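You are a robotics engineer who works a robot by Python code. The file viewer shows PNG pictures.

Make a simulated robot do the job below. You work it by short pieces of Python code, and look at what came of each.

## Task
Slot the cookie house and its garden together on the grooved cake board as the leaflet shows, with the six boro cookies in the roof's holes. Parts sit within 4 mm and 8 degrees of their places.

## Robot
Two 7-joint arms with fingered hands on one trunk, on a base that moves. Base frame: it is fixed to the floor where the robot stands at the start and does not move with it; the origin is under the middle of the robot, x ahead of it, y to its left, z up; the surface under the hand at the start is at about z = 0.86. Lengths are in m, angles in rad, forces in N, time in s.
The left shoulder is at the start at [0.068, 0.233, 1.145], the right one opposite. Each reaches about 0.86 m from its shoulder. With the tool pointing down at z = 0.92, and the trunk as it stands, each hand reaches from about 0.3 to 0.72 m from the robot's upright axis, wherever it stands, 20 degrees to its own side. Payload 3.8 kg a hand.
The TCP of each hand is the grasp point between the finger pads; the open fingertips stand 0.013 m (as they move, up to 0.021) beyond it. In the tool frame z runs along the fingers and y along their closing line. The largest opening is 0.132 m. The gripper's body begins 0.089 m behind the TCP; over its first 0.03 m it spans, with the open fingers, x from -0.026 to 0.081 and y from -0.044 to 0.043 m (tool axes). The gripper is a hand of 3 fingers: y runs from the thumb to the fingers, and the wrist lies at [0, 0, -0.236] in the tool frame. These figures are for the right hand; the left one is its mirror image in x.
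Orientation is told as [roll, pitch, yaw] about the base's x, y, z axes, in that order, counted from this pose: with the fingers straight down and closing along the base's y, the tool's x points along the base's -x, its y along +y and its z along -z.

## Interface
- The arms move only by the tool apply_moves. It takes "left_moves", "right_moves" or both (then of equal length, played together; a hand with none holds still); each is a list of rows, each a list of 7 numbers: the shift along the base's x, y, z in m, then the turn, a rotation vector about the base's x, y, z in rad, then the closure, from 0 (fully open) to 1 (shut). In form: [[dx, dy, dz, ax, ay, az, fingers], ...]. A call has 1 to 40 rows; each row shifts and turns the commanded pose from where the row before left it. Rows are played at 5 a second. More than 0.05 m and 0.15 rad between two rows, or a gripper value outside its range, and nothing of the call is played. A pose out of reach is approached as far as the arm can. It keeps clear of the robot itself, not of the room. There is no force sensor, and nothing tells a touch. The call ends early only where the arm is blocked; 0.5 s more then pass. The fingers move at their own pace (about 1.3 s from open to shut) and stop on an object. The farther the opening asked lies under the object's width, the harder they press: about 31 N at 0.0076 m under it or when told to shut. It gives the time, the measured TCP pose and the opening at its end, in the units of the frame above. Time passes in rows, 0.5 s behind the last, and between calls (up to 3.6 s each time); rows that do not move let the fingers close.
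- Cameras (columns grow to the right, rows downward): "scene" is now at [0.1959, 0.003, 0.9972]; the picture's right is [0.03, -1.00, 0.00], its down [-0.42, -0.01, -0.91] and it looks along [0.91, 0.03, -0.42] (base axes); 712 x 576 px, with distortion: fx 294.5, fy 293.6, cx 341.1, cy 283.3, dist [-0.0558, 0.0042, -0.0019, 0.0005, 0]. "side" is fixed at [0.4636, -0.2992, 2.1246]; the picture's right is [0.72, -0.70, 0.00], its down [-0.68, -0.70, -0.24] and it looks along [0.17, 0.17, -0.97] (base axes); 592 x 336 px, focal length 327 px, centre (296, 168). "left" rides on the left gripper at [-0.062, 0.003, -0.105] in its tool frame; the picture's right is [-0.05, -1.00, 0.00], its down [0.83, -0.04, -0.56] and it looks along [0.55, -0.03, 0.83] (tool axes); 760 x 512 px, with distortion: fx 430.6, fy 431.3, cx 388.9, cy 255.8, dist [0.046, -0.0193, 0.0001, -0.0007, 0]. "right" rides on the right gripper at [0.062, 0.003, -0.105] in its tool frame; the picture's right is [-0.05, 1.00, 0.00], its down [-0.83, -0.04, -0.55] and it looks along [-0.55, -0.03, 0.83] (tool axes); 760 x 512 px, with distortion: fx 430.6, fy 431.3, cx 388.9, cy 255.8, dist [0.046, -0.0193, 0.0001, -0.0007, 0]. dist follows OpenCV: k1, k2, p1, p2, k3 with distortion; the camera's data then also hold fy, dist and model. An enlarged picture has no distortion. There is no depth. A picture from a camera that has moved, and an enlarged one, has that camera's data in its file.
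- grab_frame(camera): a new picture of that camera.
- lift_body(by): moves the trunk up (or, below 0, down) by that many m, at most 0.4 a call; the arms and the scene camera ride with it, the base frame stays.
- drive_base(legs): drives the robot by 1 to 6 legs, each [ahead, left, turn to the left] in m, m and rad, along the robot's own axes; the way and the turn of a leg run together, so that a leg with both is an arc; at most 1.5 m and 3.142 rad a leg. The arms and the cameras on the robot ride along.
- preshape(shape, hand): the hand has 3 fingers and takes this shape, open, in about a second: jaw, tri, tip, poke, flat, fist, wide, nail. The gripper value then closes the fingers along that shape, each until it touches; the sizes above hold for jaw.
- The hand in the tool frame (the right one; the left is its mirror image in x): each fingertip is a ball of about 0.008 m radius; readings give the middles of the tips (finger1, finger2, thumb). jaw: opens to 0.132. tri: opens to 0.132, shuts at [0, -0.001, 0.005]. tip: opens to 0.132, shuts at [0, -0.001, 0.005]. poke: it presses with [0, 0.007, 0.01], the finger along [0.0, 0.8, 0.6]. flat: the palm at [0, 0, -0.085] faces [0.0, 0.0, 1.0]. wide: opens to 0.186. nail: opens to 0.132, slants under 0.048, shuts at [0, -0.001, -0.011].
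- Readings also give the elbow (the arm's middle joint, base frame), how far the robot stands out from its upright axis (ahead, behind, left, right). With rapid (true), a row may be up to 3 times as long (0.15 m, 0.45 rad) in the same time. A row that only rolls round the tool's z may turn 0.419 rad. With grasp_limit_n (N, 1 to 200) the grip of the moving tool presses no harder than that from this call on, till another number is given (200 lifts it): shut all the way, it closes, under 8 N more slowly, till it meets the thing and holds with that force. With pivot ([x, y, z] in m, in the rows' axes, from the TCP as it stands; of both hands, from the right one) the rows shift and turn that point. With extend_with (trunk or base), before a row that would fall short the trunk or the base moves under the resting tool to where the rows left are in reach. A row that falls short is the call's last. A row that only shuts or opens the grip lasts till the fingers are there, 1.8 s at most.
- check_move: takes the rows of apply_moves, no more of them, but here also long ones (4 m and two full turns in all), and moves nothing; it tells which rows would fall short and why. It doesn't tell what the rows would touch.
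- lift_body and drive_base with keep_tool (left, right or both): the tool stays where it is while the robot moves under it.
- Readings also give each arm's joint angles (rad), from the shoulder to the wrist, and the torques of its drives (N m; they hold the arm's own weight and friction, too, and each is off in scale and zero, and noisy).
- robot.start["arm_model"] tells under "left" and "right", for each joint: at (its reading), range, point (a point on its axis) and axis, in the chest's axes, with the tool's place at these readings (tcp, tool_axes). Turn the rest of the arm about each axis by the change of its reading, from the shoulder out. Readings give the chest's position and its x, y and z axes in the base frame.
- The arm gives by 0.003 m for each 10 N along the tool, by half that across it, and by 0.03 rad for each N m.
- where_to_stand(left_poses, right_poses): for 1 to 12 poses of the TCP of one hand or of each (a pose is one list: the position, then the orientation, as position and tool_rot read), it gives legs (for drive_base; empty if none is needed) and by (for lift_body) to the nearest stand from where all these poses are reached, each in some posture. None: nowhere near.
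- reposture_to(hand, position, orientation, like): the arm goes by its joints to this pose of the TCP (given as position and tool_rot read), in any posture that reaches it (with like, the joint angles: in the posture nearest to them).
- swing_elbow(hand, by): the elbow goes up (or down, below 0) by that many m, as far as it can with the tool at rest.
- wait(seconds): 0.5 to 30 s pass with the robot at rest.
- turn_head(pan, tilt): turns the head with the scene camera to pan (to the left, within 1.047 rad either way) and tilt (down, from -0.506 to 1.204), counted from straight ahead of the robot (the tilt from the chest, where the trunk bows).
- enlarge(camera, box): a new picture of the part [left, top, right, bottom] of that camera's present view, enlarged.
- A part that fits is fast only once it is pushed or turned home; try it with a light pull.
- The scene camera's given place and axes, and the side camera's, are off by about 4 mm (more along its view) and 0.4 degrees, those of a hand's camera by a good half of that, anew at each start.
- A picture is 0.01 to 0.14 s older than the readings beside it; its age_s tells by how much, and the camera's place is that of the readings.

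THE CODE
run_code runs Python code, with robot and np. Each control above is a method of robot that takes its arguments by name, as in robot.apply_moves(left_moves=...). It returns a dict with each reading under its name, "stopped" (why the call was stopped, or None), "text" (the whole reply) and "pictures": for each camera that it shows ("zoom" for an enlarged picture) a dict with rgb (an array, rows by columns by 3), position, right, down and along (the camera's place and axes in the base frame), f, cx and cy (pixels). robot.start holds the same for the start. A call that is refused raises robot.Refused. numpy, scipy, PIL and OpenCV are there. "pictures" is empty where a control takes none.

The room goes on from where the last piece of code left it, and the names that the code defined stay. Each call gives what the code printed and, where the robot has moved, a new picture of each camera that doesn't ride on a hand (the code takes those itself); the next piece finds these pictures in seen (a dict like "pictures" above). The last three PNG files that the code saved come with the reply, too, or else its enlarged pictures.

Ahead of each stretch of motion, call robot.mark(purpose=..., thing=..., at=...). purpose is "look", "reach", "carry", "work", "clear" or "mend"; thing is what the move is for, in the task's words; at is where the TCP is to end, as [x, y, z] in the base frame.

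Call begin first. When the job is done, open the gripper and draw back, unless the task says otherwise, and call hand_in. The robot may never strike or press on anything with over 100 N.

Request:
begin()

```text
The code runs in /workdir/runs/start0.
time_s: 0.0
left_position: [0.2792, 0.121, 1.194]
left_tool_rot: [0.0, -0.001, 0.0]
left_width: 0.1319
left_shape: jaw
left_fingertips: [[-0.0121, 0.0746, 0.0054], [0.0122, 0.0743, 0.0046], [0.0001, -0.0751, 0.0044]]
left_joint angles: [2.197, 1.042, -0.717, 2.054, -0.782, 2.011, 0.243]
left_joint torques: [11.13, 2.69, 5.1, -3.28, 0.01, 0.02, -0.25]
left_elbow: [0.3196, 0.3769, 1.2836]
right_position: [0.3346, -0.164, 1.1072]
right_tool_rot: [-0.001, -0.001, 0.0]
right_width: 0.1319
right_shape: jaw
right_fingertips: [[0.0115, 0.0739, 0.005], [-0.0121, 0.0742, 0.0054], [0.0004, -0.0749, 0.0038]]
right_joint angles: [1.885, 1.171, -0.705, 2.168, 2.122, -1.967, 0.021]
right_joint torques: [10.34, 2.87, 8.6, -0.53, 0.23, 0.22, -0.11]
right_elbow: [0.3124, -0.431, 1.2129]
trunk travel left (down, up): [-0.425, 0.057]
robot x, y, heading: [0.0016, -0.0, 0.002]
stands out: [0.4, 0.28, 0.453, 0.506]
chest position: [0.0234, 0.0008, 1.1265]
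chest axes: [[0.9395, 0.0, -0.3425], [0.0, 1.0, 0.0], [0.3425, 0.0, 0.9395]]
head pan, tilt: [0.031, 0.435]
at 0 s; pictures: scene, side
```

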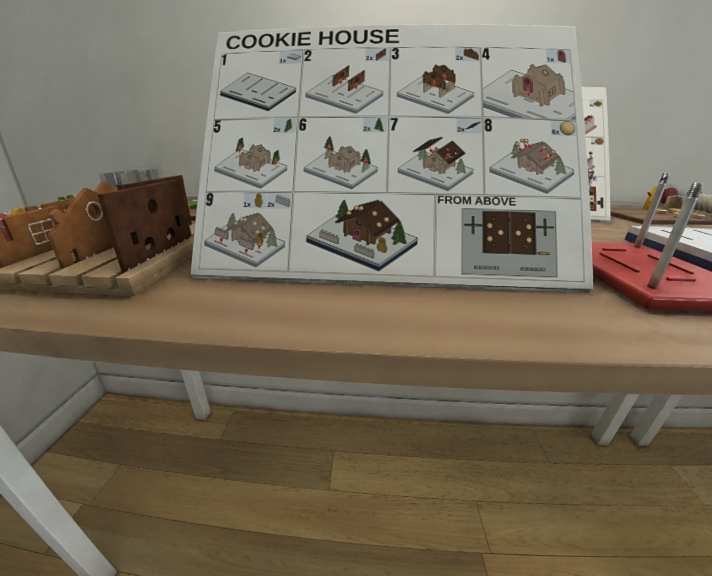

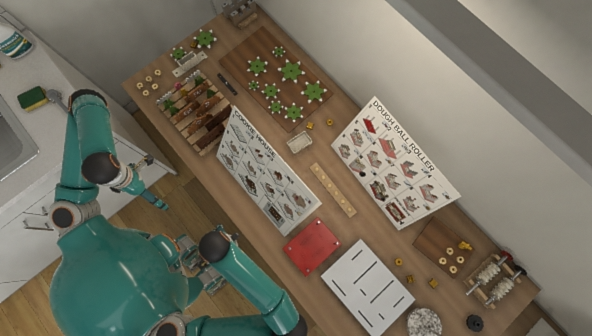

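```python
from PIL import Image
import json
def save(p,name):
    Image.fromarray(p['rgb']).save(name)
def zoom(cam,box,name):
    r=robot.enlarge(camera=cam,box=box)
    p=r['pictures']['zoom']; save(p,name); return p
print(robot.start.keys())
print(json.dumps(robot.start['arm_model']))
z1=zoom('scene',[205,40,400,195],'z1.png')
z2=zoom('scene',[390,40,585,195],'z2.png')
z3=zoom('scene',[190,185,400,290],'z3.png')
print({k:v for k,v in z1.items() if k!='rgb'}, z1['rgb'].shape)
```

```text
dict_keys(['stopped', 'text', 'time_s', 'left_position', 'left_tool_rot', 'left_width', 'left_shape', 'left_fingertips', 'left_joint angles', 'left_joint torques', 'left_elbow', 'right_position', 'right_tool_rot', 'right_width', 'right_shape', 'right_fingertips', 'right_joint angles', 'right_joint torques', 'right_elbow', 'trunk travel left (down, up)', 'robot x, y, heading', 'stands out', 'chest position', 'chest axes', 'head pan, tilt', 'pictures', 'arm_model'])
{"left": {"at": [2.19737, 1.04179, -0.71803, 2.05373, -0.78243, 2.00992, 0.24208], "range": [[-1.15192, 2.96706], [-0.40143, 2.56563], [-2.56563, 2.56563], [0.03491, 2.51327], [-2.86234, 2.86234], [-2.00713, 2.00713], [-3.00197, 3.00197]], "point": [[0.02, 0.1739, 0.0], [0.0365, 0.2333, 0.0309], [0.0943, 0.2834, 0.0902], [0.2267, 0.3789, 0.2488], [0.2079, 0.2989, 0.3053], [0.1371, 0.1211, 0.3711], [0.156, 0.1211, 0.3194]], "axis": [[0.0, -0.9553, -0.2955], [-0.5864, -0.2394, 0.7739], [-0.5972, -0.5177, -0.6126], [0.7979, -0.4612, -0.3882], [0.3496, 0.8786, -0.3252], [0.9121, -0.2398, 0.3326], [-0.3426, 0.0002, 0.9395]], "slides": [false, false, false, false, false, false, false], "tcp": [0.2181, 0.1211, 0.149], "tool_axes": [[-0.9395, 0.0, -0.3426], [0.0001, 1.0, -0.0001], [0.3426, -0.0002, -0.9395]]}, "right": {"at": [1.8853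, 1.17077, -0.70459, 2.16752, 2.12162, -1.96786, 0.02025], "range": [[-1.15192, 2.96706], [-0.40143, 2.56563], [-2.56563, 2.56563], [0.03491, 2.51327], [-2.86234, 2.86234], [-2.00713, 2.00713], [-3.00197, 3.00197]], "point": [[0.02, -0.1739, 0.0], [0.0394, -0.235, 0.0255], [0.0987, -0.3, 0.0658], [0.2439, -0.4322, 0.1809], [0.2485, -0.3499, 0.237], [0.2183, -0.1633, 0.3094], [0.2371, -0.1633, 0.2578]], "axis": [[0.0, -0.9553, 0.2955], [0.3093, -0.281, -0.9085], [0.6126, -0.6718, 0.4164], [-0.7545, -0.3401, 0.5613], [-0.1494, 0.9218, 0.3577], [0.9394, 0.0195, 0.3422], [0.3422, 0.0006, -0.9396]], "slides": [false, false, false, false, false, false, false], "tcp": [0.2992, -0.1632, 0.0874], "tool_axes": [[-0.9396, 0.0007, -0.3422], [0.0005, 1.0, 0.0008], [0.3422, 0.0006, -0.9396]]}}
{'position': array([0.1959, 0.003 , 0.9972]), 'right': array([ 0.0321, -0.9995,  0.    ]), 'down': array([-0.4203, -0.0135, -0.9073]), 'along': array([ 0.9068,  0.0291, -0.4205]), 'f': 1018.4, 'cx': 497.9, 'cy': 884.8, 'age_s': 0.093} (577, 712, 3)
at 0 s; pictures: z1.png, z2.png, z3.png
```

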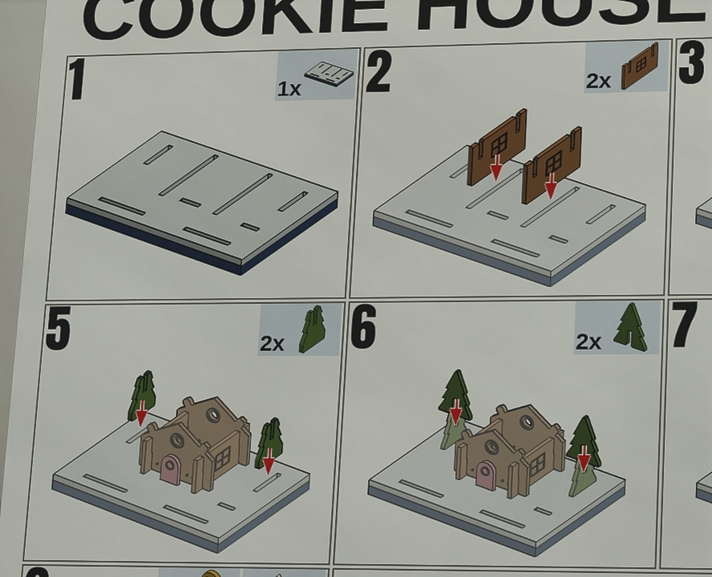

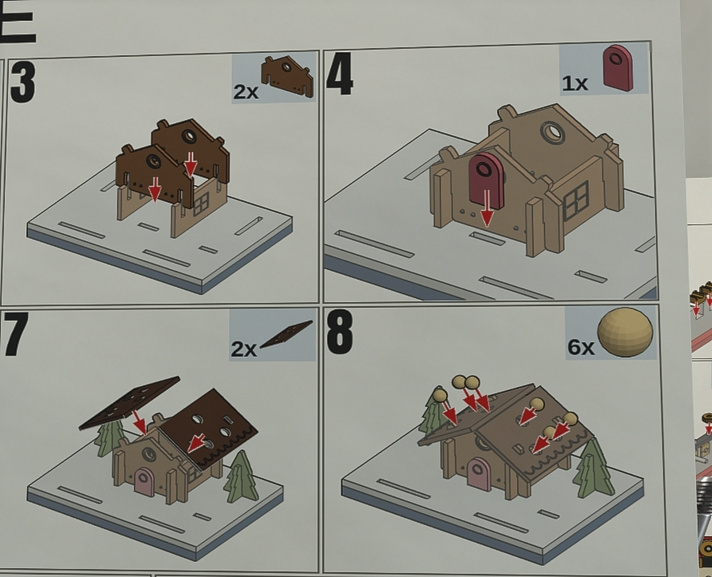

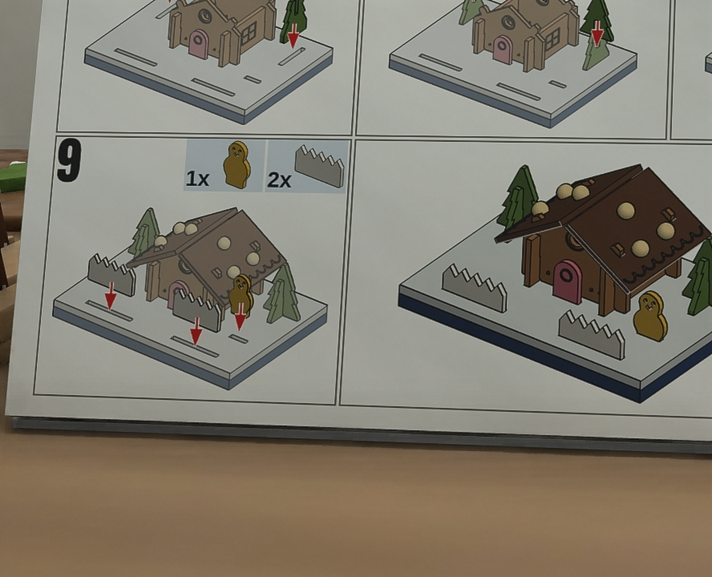

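```python
z1=zoom('scene',[295,190,435,280],'z1.png')
z2=zoom('scene',[430,190,585,285],'z2.png')
z3=zoom('scene',[480,45,580,120],'z3.png')
```

```text
at 0 s; pictures: z1.png, z2.png, z3.png
```

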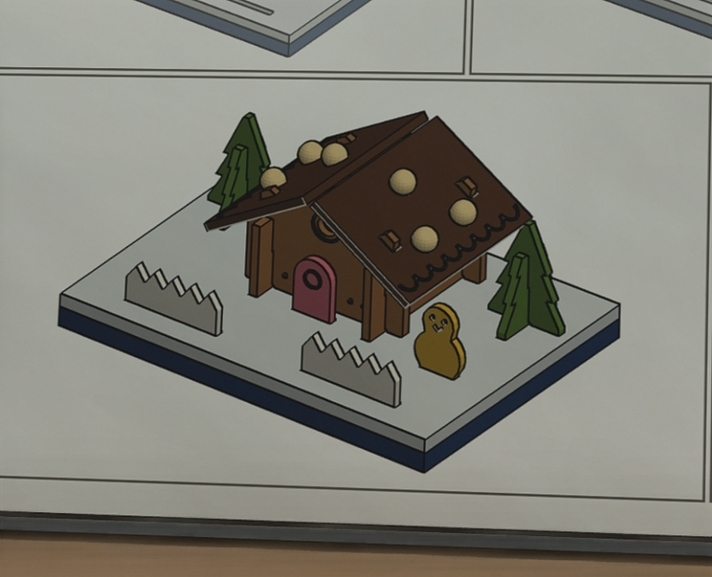

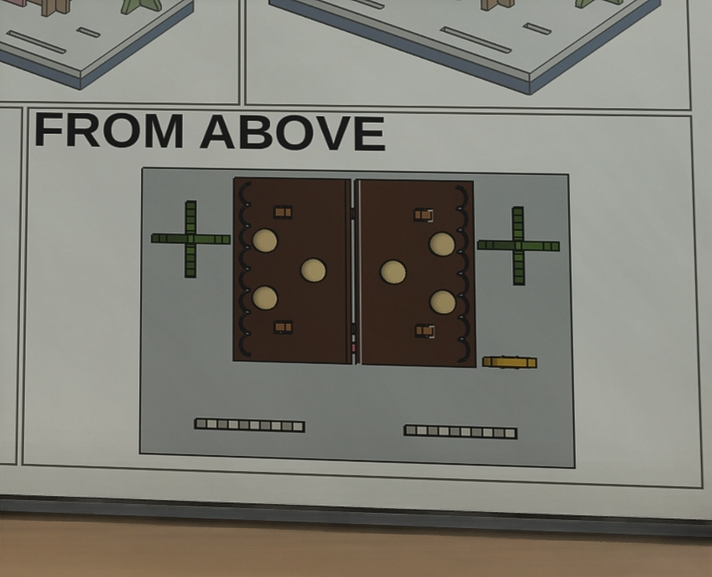

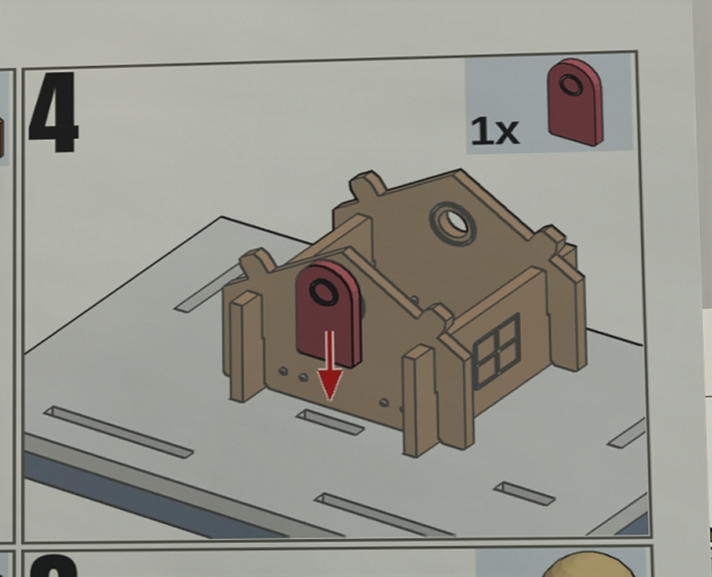

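```python
z1=zoom('side',[120,20,260,170],'z1.png')
z2=zoom('side',[280,210,440,336],'z2.png')
z3=zoom('scene',[0,150,210,310],'z3.png')
print({k:v for k,v in z1.items() if k!='rgb'}, z1['rgb'].shape)
```

```text
{'position': array([ 0.4636, -0.2992,  2.1246]), 'right': array([ 0.7165, -0.6976,  0.    ]), 'down': array([-0.677 , -0.6954, -0.2409]), 'along': array([ 0.1681,  0.1726, -0.9705]), 'f': 731.6, 'cx': 533.4, 'cy': 331.5, 'age_s': 0.124} (336, 592, 3)
at 0 s; pictures: z1.png, z2.png, z3.png
```

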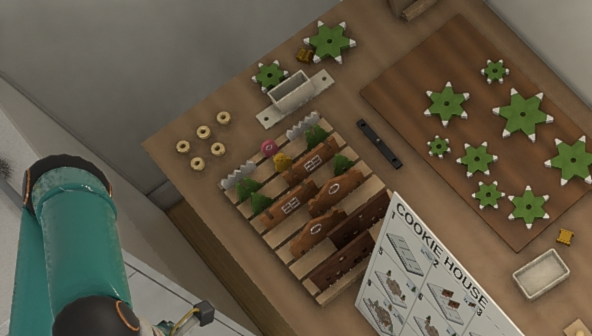

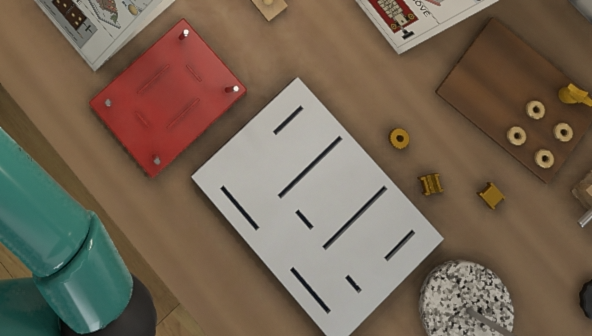

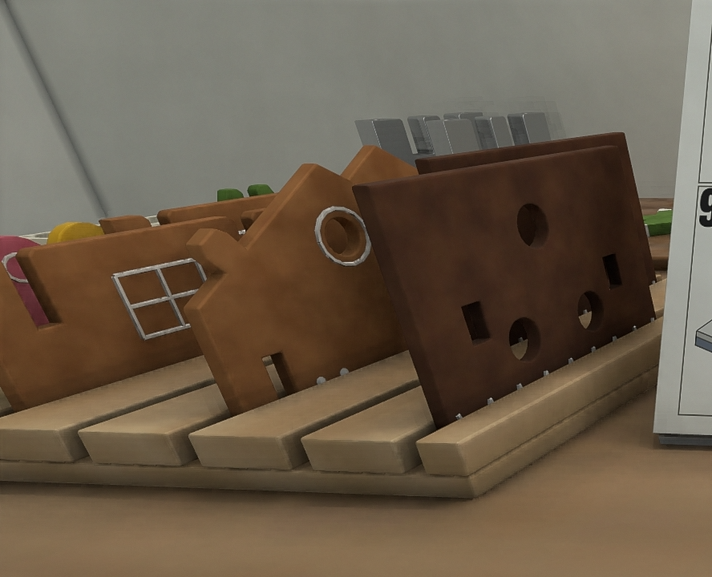

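```python
import cv2
def ray(p,u,v):
    u=np.atleast_1d(np.array(u,float)); v=np.atleast_1d(np.array(v,float))
    if 'dist' in p and p['dist'] is not None and np.any(np.array(p['dist'])!=0):
        K=np.array([[p['f'],0,p['cx']],[0,p.get('fy',p['f']),p['cy']],[0,0,1]])
        n=cv2.undistortPointsIter(np.stack([u,v],1)[:,None,:],K,np.array(p['dist'],float),None,None,(3,100,1e-9))[:,0,:]
    else:
        n=np.stack([(u-p['cx'])/p['f'],(v-p['cy'])/p.get('fy',p['f'])],1)
    d=n[:,:1]*np.array(p['right'])+n[:,1:]*np.array(p['down'])+np.array(p['along'])
    d/=np.linalg.norm(d,axis=1,keepdims=True)
    return d[0] if len(d)==1 else d
def onz(p,u,v,z):
    d=ray(p,u,v); o=np.array(p['position'])
    return o+d*((z-o[2])/d[...,2:3] if d.ndim>1 else (z-o[2])/d[2])
def proj(p,P):
    P=np.atleast_2d(P)-np.array(p['position'])
    c=np.stack([P@np.array(p['right']),P@np.array(p['down']),P@np.array(p['along'])],1)
    K=np.array([[p['f'],0,p['cx']],[0,p.get('fy',p['f']),p['cy']],[0,0,1]])
    D=np.array(p.get('dist',[0,0,0,0,0]) if p.get('dist') is not None else [0]*5,float)
    uv=cv2.projectPoints(c,np.zeros(3),np.zeros(3),K,D)[0][:,0,:]
    return uv[0] if len(uv)==1 else uv
def tri(obs):
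    A=np.zeros((3,3));b=np.zeros(3);L=[]
    for p,u,v in obs:
        d=ray(p,u,v);o=np.array(p['position']);M=np.eye(3)-np.outer(d,d);A+=M;b+=M@o;L.append((M,o))
    X=np.linalg.solve(A,b)
    return X,[round(float(np.linalg.norm(M@(X-o))),4) for M,o in L]
np.set_printoptions(precision=4,suppress=True,linewidth=150)
zr=z1; zb=z2; zs=z3
print({k:v for k,v in robot.start['pictures']['scene'].items() if k!='rgb'})
for n,uv in dict(bl=(193,176),tl=(297,78),tr=(442,239)).items(): print(n,onz(zb,*uv,0.885))
for n,uv in dict(a=(219,187),b=(322,113),c=(321,305),ball=(203,132),tc=(143,145)).items(): print(n,onz(zr,*uv,0.87))
print(tri([(zr,321,305),(zs,474,478)]))
S=robot.start['pictures']['side']
for n,uv in dict(l1=(231,104),l2=(320,203),l3=(290,238),l4=(217,154)).items(): print(n,onz(S,*uv,0.86),onz(S,*uv,1.1))
z1=zoom('side',[155,65,235,160],'z1.png')
z2=zoom('side',[120,55,200,111],'z2.png')
```

```text
{'position': array([0.1959, 0.003 , 0.9972]), 'right': array([ 0.0321, -0.9995,  0.    ]), 'down': array([-0.4203, -0.0135, -0.9073]), 'along': array([ 0.9068,  0.0291, -0.4205]), 'f': 294.5, 'cx': 341.1, 'cy': 283.3, 'fy': 293.6, 'dist': array([-0.0558,  0.0042, -0.0019,  0.0005,  0.    ]), 'model': 'radial', 'age_s': 0.093}
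bl [ 0.4635 -0.4309  0.885 ]
tl [ 0.6595 -0.4405  0.885 ]
tr [ 0.6445 -0.7187  0.885 ]
a [0.4553 0.5297 0.87  ]
b [0.6915 0.5132 0.87  ]
c [0.4435 0.223  0.87  ]
ball [0.504  0.6399 0.87  ]
tc [0.4061 0.6974 0.87  ]
(array([0.4447, 0.2202, 0.8719]), [0.0022, 0.0022])
l1 [0.6802 0.314  0.86  ] [0.6391 0.1976 1.1   ]
l2 [ 0.6517 -0.2398  0.86  ] [ 0.616  -0.2511  1.1   ]
l3 [ 0.4758 -0.2542  0.86  ] [ 0.4735 -0.2627  1.1   ]
l4 [0.495  0.1896 0.86  ] [0.489  0.0969 1.1   ]
at 0 s; pictures: z1.png, z2.png
```

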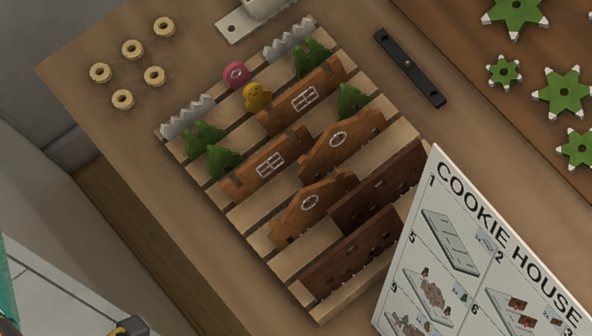

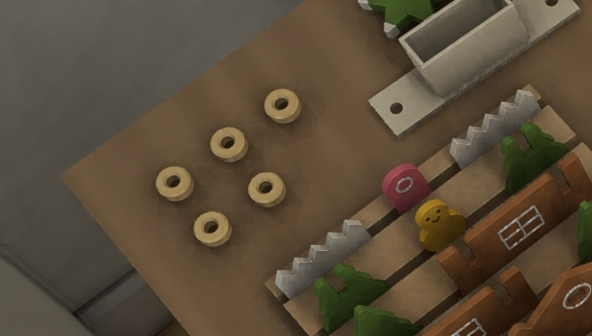

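```python
z1=zoom('side',[290,150,390,225],'z1.png')
z2=zoom('side',[380,200,592,336],'z2.png')
z3=zoom('side',[200,0,400,160],'z3.png')
```

```text
at 0 s; pictures: z1.png, z2.png, z3.png
```

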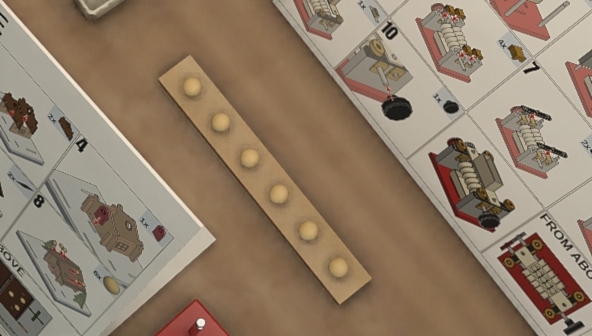

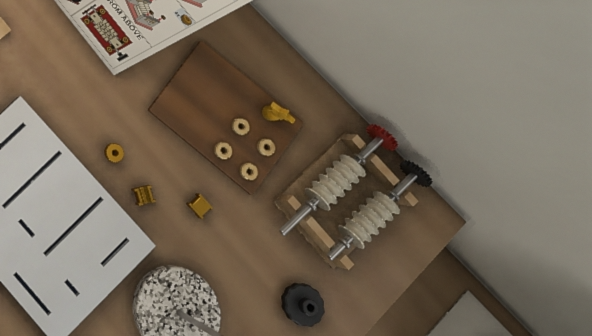

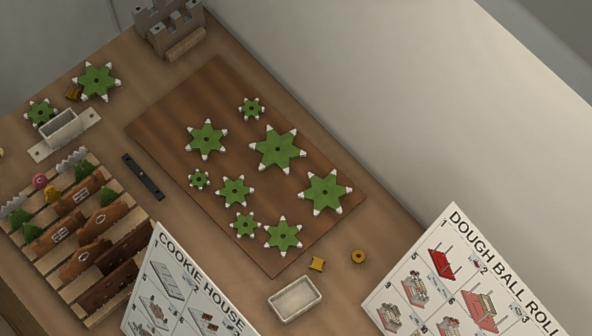

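```python
zball=z1
for uv in [(192,87),(220,122),(249,158),(278,194),(308,231),(338,267)]: print('ball',onz(zball,*uv,0.875))
for n,uv in dict(tc=(122,85),te=(314,330),tr=(541,289),tb=(250,0),c1=(25,25),c2=(175,165),c3=(110,110),c4=(0,215),c5=(60,150)).items(): print(n,onz(S,*uv,0.86),onz(S,*uv,0.0))
C=robot.start['pictures']['scene']
for uv in [(0,327),(350,357),(711,370)]: print('edge',onz(C,*uv,0.86))
for uv in [(100,570),(202,418),(600,444),(640,444),(105,393)]: print('floor',onz(C,*uv,0.0))
print('leaflet top',tri([(S,231,104),(C,219,32)]),tri([(S,320,203),(C,577,25)]))
print('leaflet bot',tri([(S,290,238),(C,593,290)]))
def grab(cam,name=None):
    p=robot.grab_frame(camera=cam)['pictures'][cam]
    if name: save(p,name)
    return p
L0=grab('left','l.png');R0=grab('right','r.png')
z=zoom('side',[0,0,296,336],'z1.png')
```

```text
ball [ 0.7346 -0.1382  0.875 ]
ball [ 0.7299 -0.1775  0.875 ]
ball [ 0.7251 -0.2175  0.875 ]
ball [ 0.7205 -0.2571  0.875 ]
ball [ 0.7158 -0.2974  0.875 ]
ball [ 0.7119 -0.3366  0.875 ]
tc [0.4058 0.7035 0.86  ] [0.3665 1.3854 0.    ]
te [ 0.3148 -0.5437  0.86  ] [ 0.2137 -0.71    0.    ]
tr [ 1.0063 -1.0251  0.86  ] [ 1.3753 -1.5188  0.    ]
tb [1.0842 0.6397 0.86  ] [1.5062 1.2782 0.    ]
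c1 [0.2735 1.2445 0.86  ] [0.1443 2.2943 0.    ]
c2 [0.3446 0.2721 0.86  ] [0.2636 0.6606 0.    ]
c3 [0.3004 0.646  0.86  ] [0.1894 1.2887 0.    ]
c4 [-0.2645  0.5875  0.86  ] [-0.7596  1.1905  0.    ]
c5 [0.051  0.6454 0.86  ] [-0.2296  1.2878  0.    ]
edge [0.3875 0.3127 0.86  ]
edge [0.3653 0.002  0.86  ]
edge [ 0.3505 -0.2565  0.86  ]
floor [ 0.4927  0.6577 -0.    ]
floor [ 1.0093  0.5998 -0.    ]
floor [ 0.9182 -0.9558  0.    ]
floor [ 0.9122 -1.1149  0.    ]
floor [1.1114 1.1123 0.    ]
leaflet top (array([0.6351, 0.174 , 1.1362]), [0.006, 0.006]) (array([ 0.6108, -0.2529,  1.1342]), [0.0003, 0.0003])
leaflet bot (array([ 0.4748, -0.2553,  0.8639]), [0.0013, 0.0013])
at 0 s; pictures: l.png, r.png, z1.png
```

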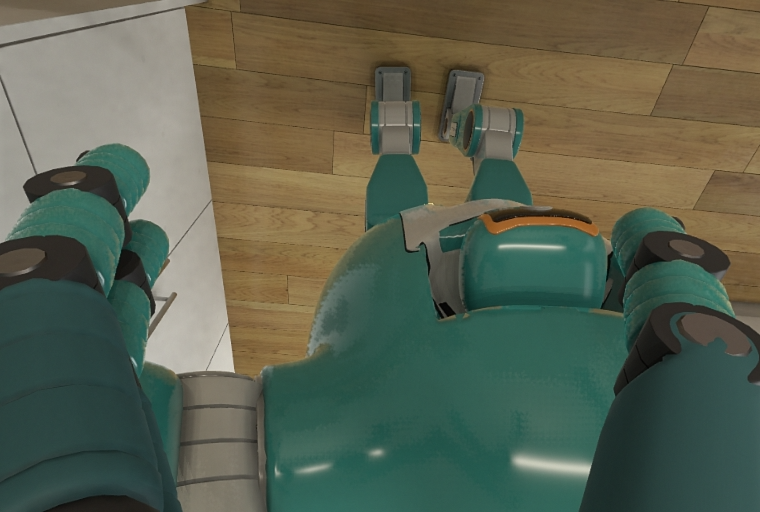

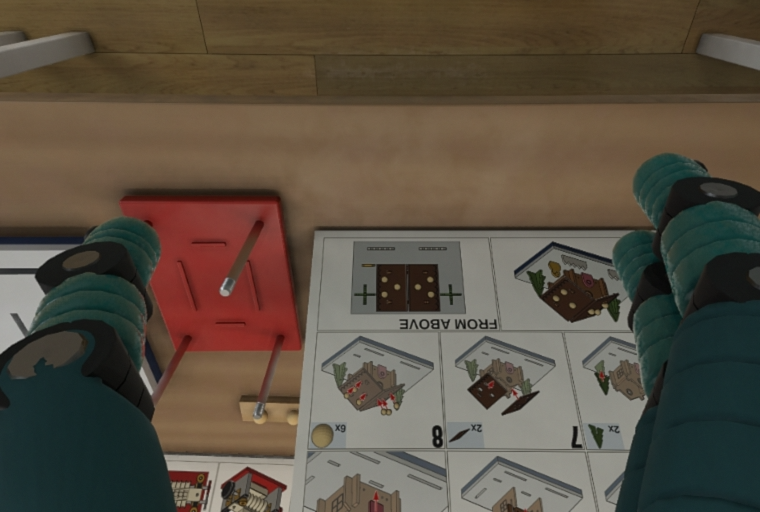

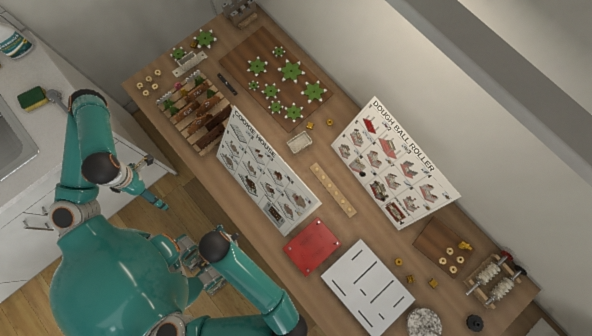

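```python
def ez(cam,box):
    return robot.enlarge(camera=cam,box=[int(round(b)) for b in box])['pictures']['zoom']
def mosaic(cam,box,tw,th):
    # tiles of enlarged pictures, merged to one virtual pinhole picture
    tiles=[]
    xs=np.arange(box[0],box[2]-1,tw-6); ys=np.arange(box[1],box[3]-1,th-6)
    W,H={'side':(592,336),'scene':(712,576)}.get(cam,(760,512))
    for y in ys:
        for x in xs:
            x0=min(x,W-tw);y0=min(y,H-th)
            tiles.append(ez(cam,[x0,y0,x0+tw,y0+th]))
    f=tiles[0]['f']
    ext=np.array([[(-t['cx'])/t['f'],(-t['cy'])/t['f'],(t['rgb'].shape[1]-t['cx'])/t['f'],(t['rgb'].shape[0]-t['cy'])/t['f']] for t in tiles])
    x0,y0=ext[:,:2].min(0);x1,y1=ext[:,2:].max(0)
    w,h=int((x1-x0)*f),int((y1-y0)*f); cx,cy=-x0*f,-y0*f
    acc=np.zeros((h,w,3));cnt=np.zeros((h,w,1))
    for t in tiles:
        s=f/t['f'];M=np.array([[s,0,cx-s*t['cx']],[0,s,cy-s*t['cy']]])
        m=np.zeros(t['rgb'].shape[:2],np.float32);m[2:-2,2:-2]=1
        a=cv2.warpAffine(t['rgb'].astype(np.float32),M,(w,h));mm=cv2.warpAffine(m,M,(w,h))[...,None]
        acc+=a*mm;cnt+=mm
    out=dict(tiles[0]);out.update(rgb=(acc/np.maximum(cnt,1e-6)).astype(np.uint8),f=f,cx=cx,cy=cy)
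    return out
def ortho(p,xr,yr,z,res=0.0004,name=None,grid=0.02,gain=1.0):
    # picture up = +x, left = +y
    xs=np.arange(xr[1],xr[0],-res);ys=np.arange(yr[1],yr[0],-res)
    X,Y=np.meshgrid(xs,ys,indexing='ij');P=np.stack([X.ravel(),Y.ravel(),np.full(X.size,z)],1)
    uv=projf(p,P).reshape(X.shape+(2,)).astype(np.float32)
    im=cv2.remap(p['rgb'],uv[...,0],uv[...,1],cv2.INTER_CUBIC)
    im=np.clip(im*gain,0,255).astype(np.uint8).copy()
    if grid:
        for x in np.arange(np.ceil(xr[0]/grid)*grid,xr[1],grid):
            r=int(round((xr[1]-x)/res));cv2.line(im,(0,r),(8,r),(255,255,0),1);cv2.putText(im,'%.3f'%x,(10,r+4),0,0.35,(255,255,0),1)
        for y in np.arange(np.ceil(yr[0]/grid)*grid,yr[1],grid):
            c=int(round((yr[1]-y)/res));cv2.line(im,(c,0),(c,8),(255,255,0),1);cv2.putText(im,'%.2f'%y,(c-14,20),0,0.35,(255,255,0),1)
    if name: Image.fromarray(im).save(name)
    return im
def projf(p,P):
    P=np.atleast_2d(P)-np.array(p['position'])
    z=P@np.array(p['along']);x=P@np.array(p['right'])/z;y=P@np.array(p['down'])/z
    if p.get('dist') is not None:
        k1,k2,p1,p2,k3=p['dist'];r2=x*x+y*y;g=1+k1*r2+k2*r2*r2+k3*r2**3
        x,y=x*g+2*p1*x*y+p2*(r2+2*x*x),y*g+p1*(r2+2*y*y)+2*p2*x*y
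    return np.stack([x*p['f']+p['cx'],y*p.get('fy',p['f'])+p['cy']],1)
MR=mosaic('side',[150,60,240,160],99,56)
MB=mosaic('side',[310,232,420,336],99,56)
save(MR,'mr.png')
ortho(MR,(0.42,0.72),(0.15,0.56),0.875,name='or.png',gain=1.4)
ortho(MB,(0.42,0.69),(-0.75,-0.40),0.885,name='ob.png');
print(MR['f'],MR['rgb'].shape)
```

```text
1953.2 (635, 591, 3)
at 0 s; pictures: mr.png, or.png, ob.png
```

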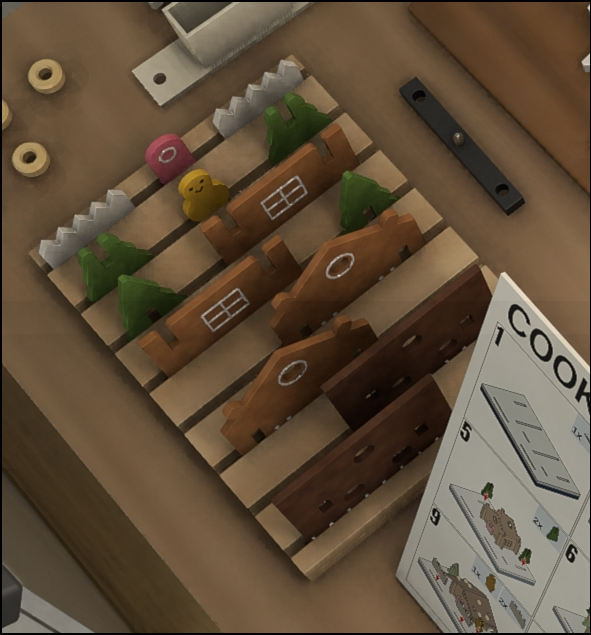

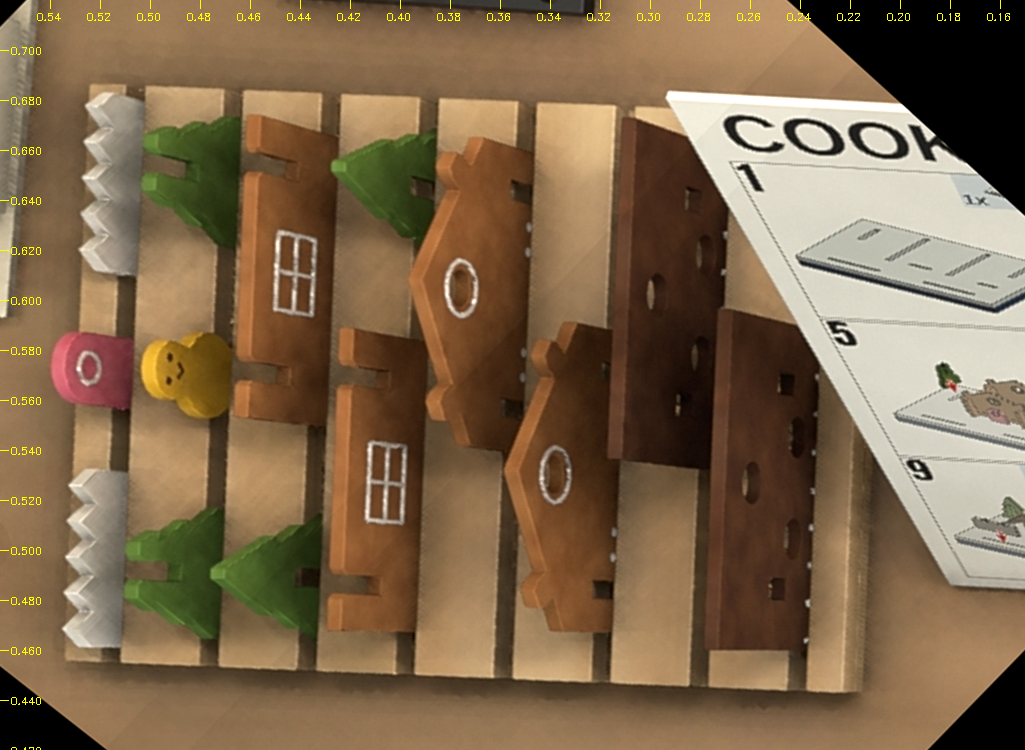

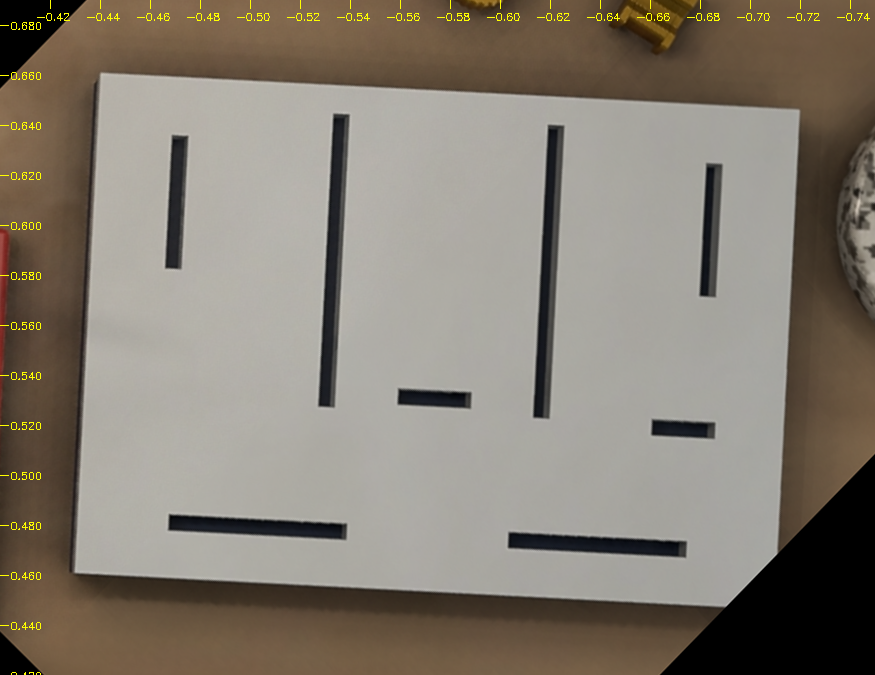

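```python
print(repr(robot.start['left_position']),repr(robot.start['left_tool_rot']))
MS=mosaic('scene',[0,165,200,305],119,96)
def show(p,box,name,scale=2,gain=1.0,pts=None,lines=None,grid=50):
    x0,y0,x1,y1=[int(b) for b in box]
    im=p['rgb'][max(y0,0):y1,max(x0,0):x1];x0=max(x0,0);y0=max(y0,0)
    im=cv2.resize(im,None,fx=scale,fy=scale,interpolation=cv2.INTER_CUBIC if scale>=1 else cv2.INTER_AREA)
    im=np.clip(im.astype(float)*gain,0,255).astype(np.uint8).copy()
    T=lambda uv:(np.array(uv)-[x0,y0]+0.5)*scale-0.5
    if grid:
        for x in range(int(np.ceil(x0/grid)*grid),x1,grid):
            c=int(round(T([x,0])[0]));cv2.line(im,(c,0),(c,8),(255,255,0),1);cv2.putText(im,str(x),(c-12,20),0,0.4,(255,255,0),1)
        for y in range(int(np.ceil(y0/grid)*grid),y1,grid):
            r=int(round(T([0,y])[1]));cv2.line(im,(0,r),(8,r),(255,255,0),1);cv2.putText(im,str(y),(10,r+4),0,0.4,(255,255,0),1)
    if lines is not None:
        for L,col in lines:
            uv=(T(projf(p,np.array(L)))*16).round().clip(-1e6,1e6).astype(np.int32)
            cv2.polylines(im,[uv],False,col,1,cv2.LINE_AA,4)
    if pts is not None:
        for uv in T(projf(p,np.array(pts))):
            cv2.circle(im,tuple((uv*16).round().astype(int).tolist()),48,(255,0,255),1,cv2.LINE_AA,4)
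    if name: Image.fromarray(im).save(name)
    return im
print(MS['rgb'].shape,MS['f'])
show(MS,[0,0,MS['rgb'].shape[1],MS['rgb'].shape[0]],'a.png',scale=0.8,gain=1.4,grid=100)
show(MR,[0,0,591,635],'b.png',scale=1.6,gain=1.4);
```

```text
[0.2792, 0.121, 1.194] [0.0, -0.001, 0.0]
(1061, 1304, 3) 1457.2
at 0 s; pictures: a.png, b.png
```

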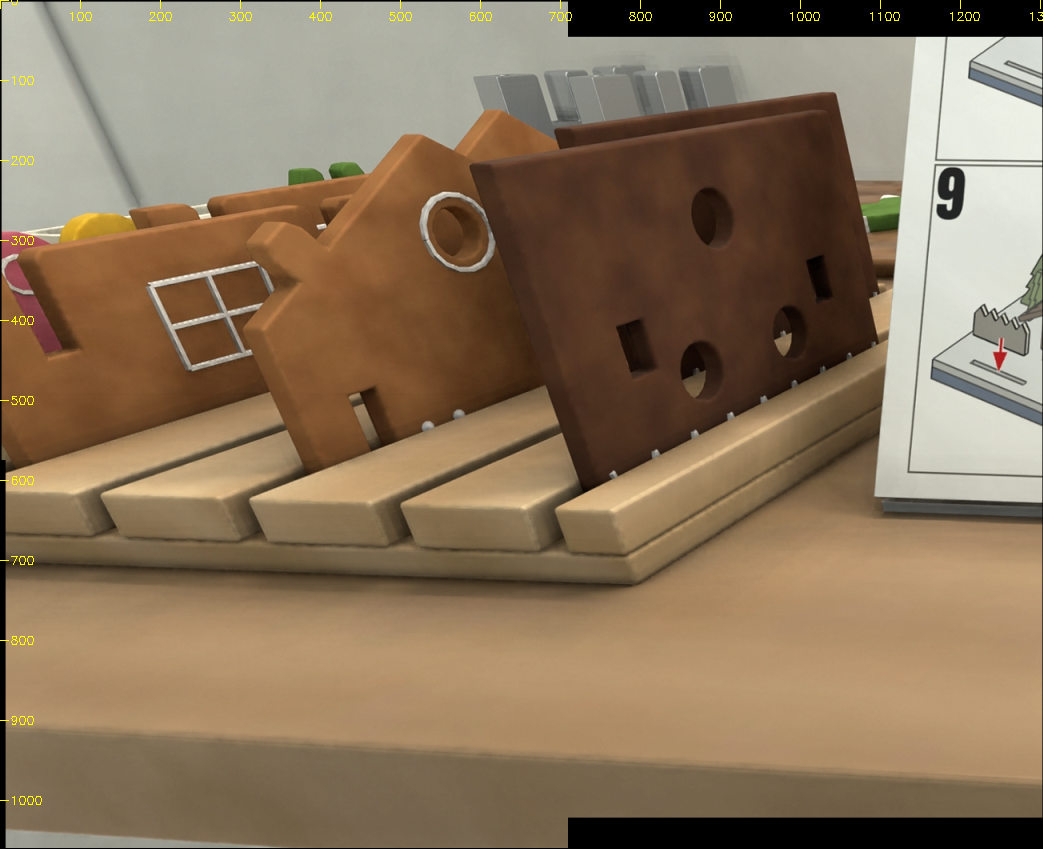

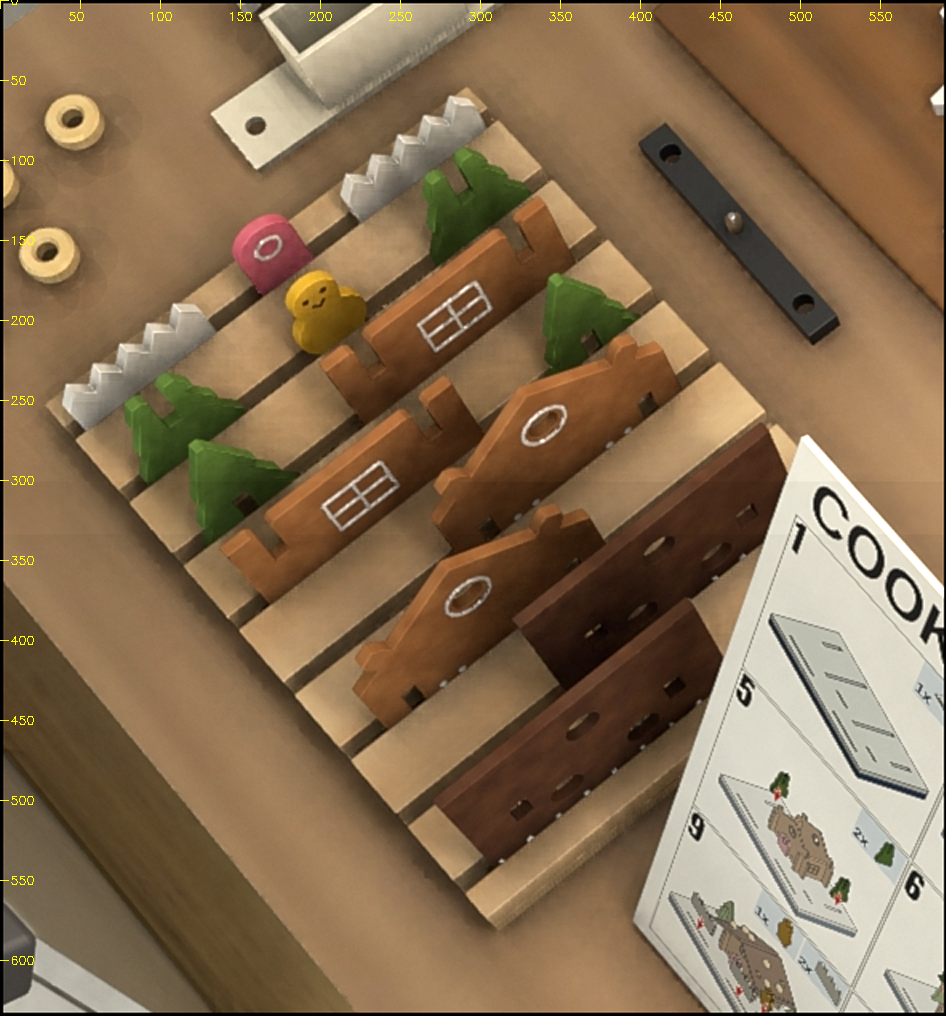

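```python
def T2(a,b): return tri([(MS,a[0]/0.8,a[1]/0.8),(MR,b[0]/1.6,b[1]/1.6)])
print('roofA near top',T2((470,165),(435,803)))
print('roofA far top',T2((828,112),(693,603)))
print('roofB far top',T2((836,93),(769,427)))
print('gableA ring',T2((457,231),(468,596)))
print('gableA apex',T2((414,135),(438,562)))
print('wallA window',T2((226,314),(360,495)))
print('wallA slot top',T2((28,252),(270,520)))
print('rack corner top',T2((616,511),(496,916)),'bot',T2((636,584),(497,929)))
print('chick top',T2((96,214),(302,276)))
from scipy.spatial.transform import Rotation as Rot, Slerp
R0=np.diag([-1.,1,-1])
def rpy2R(r): return Rot.from_euler('xyz',r).as_matrix()@R0
def R2rpy(R): return Rot.from_matrix(R@R0).as_euler('xyz')
def Rz(a): return Rot.from_euler('z',a).as_matrix()
def Ry(a): return Rot.from_euler('y',a).as_matrix()
def Rx(a): return Rot.from_euler('x',a).as_matrix()
ST={'last':robot.start}
CMD={h:dict(p=np.array(robot.start[h+'_position']),R=rpy2R(robot.start[h+'_tool_rot']),g=0.0) for h in('left','right')}
def meas(h,r=None):
    r=r or ST['last']; return np.array(r[h+'_position']),rpy2R(r[h+'_tool_rot'])
def plan(h,wps,v=0.04,w=0.13,n=None,blend=0.03,g=None,gspan=(0,1),start=None):
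    """wps: list of (p,R); rounded corners, eased ends. g: final closure, reached over gspan of the rows"""
    c=start or CMD[h]
    P=[c['p']]+[np.array(a[0],float) for a in wps];Rs=[c['R']]
    for a in wps: Rs.append(Rs[-1] if a[1] is None else a[1])
    Ls=[max(np.linalg.norm(P[i+1]-P[i])/v,np.linalg.norm(Rot.from_matrix(Rs[i+1]@Rs[i].T).as_rotvec())/w,1e-6) for i in range(len(P)-1)]
    s=np.concatenate([[0],np.cumsum(Ls)]);tot=s[-1]
    sl=Slerp(s,Rot.from_matrix(np.array(Rs)))
    if n is None: n=int(np.ceil(tot+min(2.0,0.5+tot)))
    # trapezoid timing
    k=np.arange(n)+0.5;vel=np.minimum(1,np.minimum(k,n-k)/2.0);u=np.concatenate([[0],np.cumsum(vel)]);u=u/u[-1]*tot
    def pos(x): x=np.clip(x,0,tot);return np.array([np.interp(x,s,np.array(P)[:,j]) for j in range(3)])
    rows=[];pp,RR=P[0],Rs[0];g0=c['g'];g1=g0 if g is None else g
    for i in range(1,n+1):
        b=min(blend/v,u[i],tot-u[i])
        q=np.mean([pos(u[i]+t*b) for t in np.linspace(-1,1,9)],0);Rq=sl(min(u[i],tot)).as_matrix()
        f=np.clip((i/n-gspan[0])/max(gspan[1]-gspan[0],1e-6),0,1)
        rows.append([*(q-pp),*Rot.from_matrix(Rq@RR.T).as_rotvec(),float(np.clip(g0+(g1-g0)*f,0,1))]);pp,RR=q,Rq
    return [[float(x) for x in r] for r in rows],dict(p=pp,R=RR,g=g1)
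def report(r,hs=('left',)):
    print('t',r['time_s'],'stopped',r['stopped'],'base',r['robot x, y, heading'])
    for h in hs:
        p,R=meas(h,r)
        print(h,p,r[h+'_tool_rot'],'w',r[h+'_width'],'err mm',((p-CMD[h]['p'])*1000).round(1),'rot',Rot.from_matrix(R@CMD[h]['R'].T).as_rotvec().round(3),'elbow',r[h+'_elbow'],'q',r[h+'_joint angles'])
def play(h,rows,end,quiet=False,**kw):
    r=robot.apply_moves(**{h+'_moves':rows},**kw);CMD[h]=end;ST['last']=r
    if not quiet or r['stopped']: report(r,(h,))
    if r['stopped']: print(r['text'][:600])
    return r
def move(h,wps,kw={},quiet=False,**k):
    rows,end=plan(h,wps,**k);return play(h,rows,end,quiet=quiet,**kw)
def chk(h,wps,**k):
    rows,end=plan(h,wps,**k);r=robot.check_move(**{h+'_moves':rows});print(len(rows),r['text'][:700]);return r
RA=np.radians(-2.3)
chk('left',[((0.50,0.36,1.10),rpy2R([0,0,RA])),((0.545,0.396,1.02),None),((0.545,0.396,0.91),None)],g=0.85);
```

```text
roofA near top (array([0.4603, 0.2371, 0.9615]), [0.0007, 0.0007])
roofA far top (array([0.5883, 0.2277, 0.9619]), [0.0012, 0.0012])
roofB far top (array([0.6599, 0.2635, 0.9622]), [0.0009, 0.0009])
gableA ring (array([0.5271, 0.3077, 0.9344]), [0.0002, 0.0002])
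gableA apex (array([0.5273, 0.3122, 0.961 ]), [0.0013, 0.0013])
wallA window (array([0.5252, 0.3861, 0.91  ]), [0.0001, 0.0001])
wallA slot top (array([0.49  , 0.3897, 0.9352]), [0.0009, 0.0009])
rack corner top (array([0.4465, 0.2183, 0.8831]), [0.001, 0.001]) bot (array([0.4438, 0.2196, 0.8648]), [0.0009, 0.0009])
chick top (array([0.5701, 0.4672, 0.931 ]), [0.0002, 0.0002])
16 every row is in reach
left fingertips at the last pose, as now bent (base frame): [[0.56, 0.47, 0.905], [0.536, 0.471, 0.905], [0.542, 0.321, 0.906]]
at 0 s; pictures: scene, side
```

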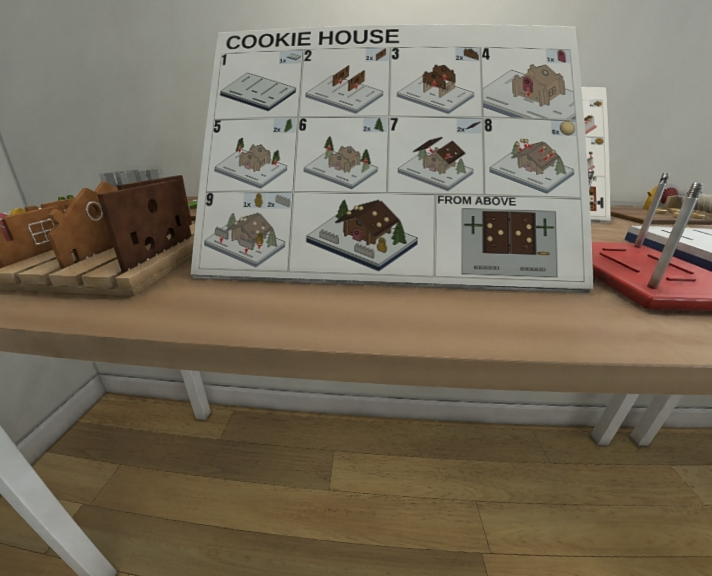

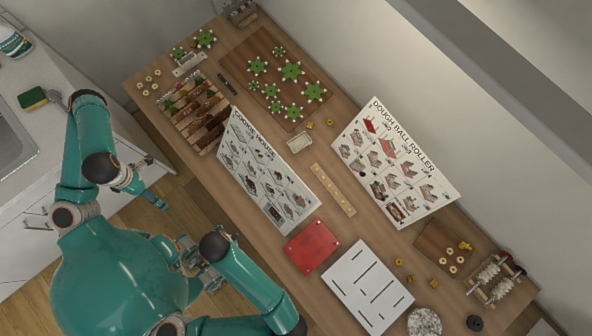

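```python
robot.mark(purpose='reach',thing='first side wall',at=[0.545,0.388,0.925])
r=robot.turn_head(pan=0.8,tilt=0.3)
r=move('left',[((0.47,0.35,1.12),rpy2R([0,0,RA])),((0.545,0.388,1.06),None),((0.545,0.388,1.0),None)],g=0.82,gspan=(0,0.8))
print(r['left_fingertips'],r['pictures'].keys())
LOG=[]
def snap(cam,name=None,tag=''):
    p=grab(cam,name);p['state']={k:v for k,v in ST['last'].items() if k not in('pictures','text')};p['cam']=cam;p['tag']=tag;LOG.append(p);return p
L1=snap('left','l.png')
print({k:v for k,v in L1.items() if k not in('rgb','state')})
```

```text
t 4.8 stopped None base [0.0016, -0.0, 0.002]
left [0.5449 0.3876 1.0006] [-0.001, 0.002, -0.037] w 0.0235 err mm [-0.1 -0.4  0.6] rot [-0.001  0.002  0.003] elbow [0.2665, 0.4854, 1.2] q [1.792, 1.405, -1.248, 1.41, -1.393, 1.672, -1.176]
[[-0.0122, 0.0193, 0.0057], [0.012, 0.0196, 0.0054], [-0.0005, -0.0208, 0.0037]] dict_keys([])
{'position': array([0.6058, 0.3885, 1.104 ]), 'right': array([ 0.0156, -0.9999,  0.0021]), 'down': array([-0.83  , -0.0117,  0.5577]), 'along': array([-0.5576, -0.0104, -0.83  ]), 'f': 430.6, 'cx': 388.9, 'cy': 255.8, 'fy': 431.3, 'dist': array([ 0.046 , -0.0193,  0.0001, -0.0007,  0.    ]), 'model': 'radial', 'age_s': 0.119, 'cam': 'left', 'tag': ''}
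at 5 s; pictures: scene, side, l.png
```

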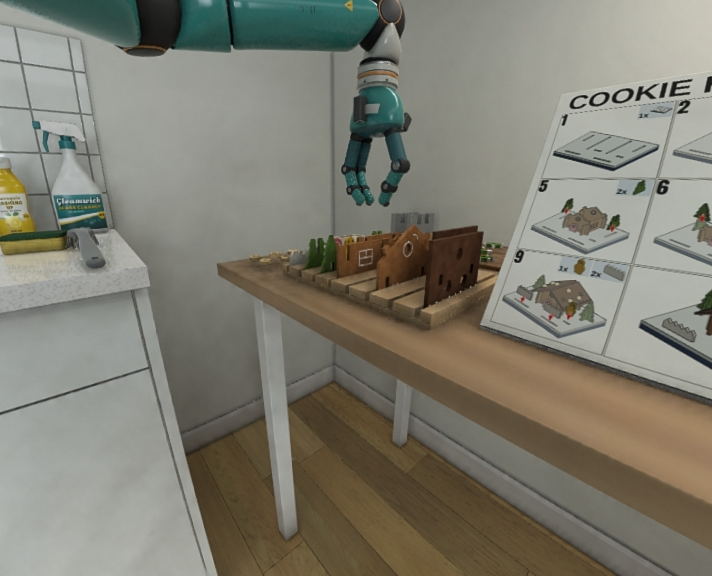

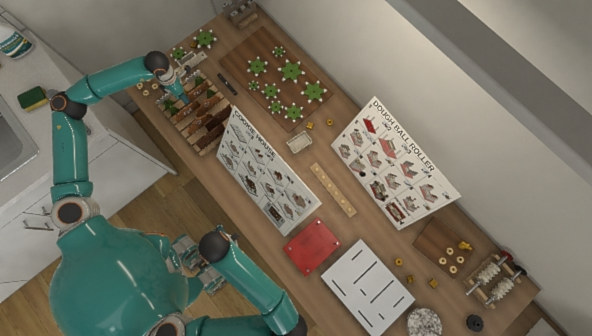

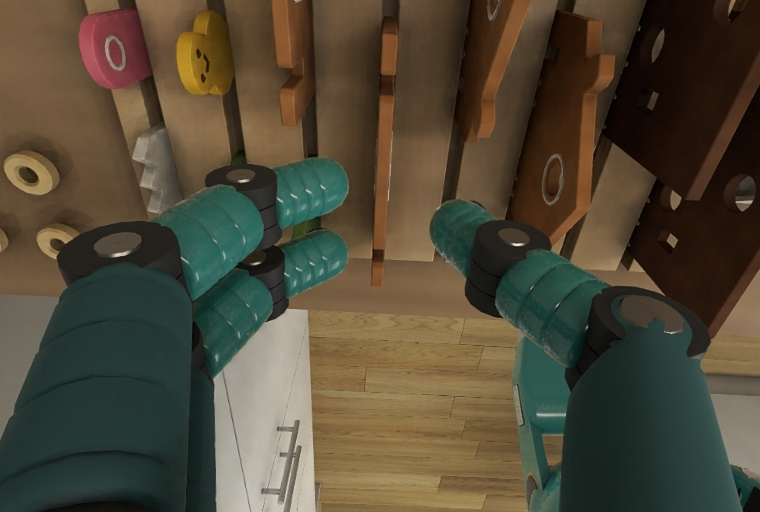

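```python
Z=ez('scene',[320,120,439,216]);show(Z,[0,0,712,577],'a.png',scale=1.3,gain=1.3)
Z2=mosaic('scene',[270,205,500,335],119,96);show(Z2,[0,0,2000,2000],'b.png',scale=0.75,gain=1.3,grid=100)
ML=mosaic('left',[180,100,600,330],253,170);show(ML,[0,0,3000,3000],'c.png',scale=0.75,grid=100);print(ML['f'],ML['rgb'].shape)
```

```text
1303.6 (1003, 1497, 3)
at 5 s; pictures: a.png, b.png, c.png
```

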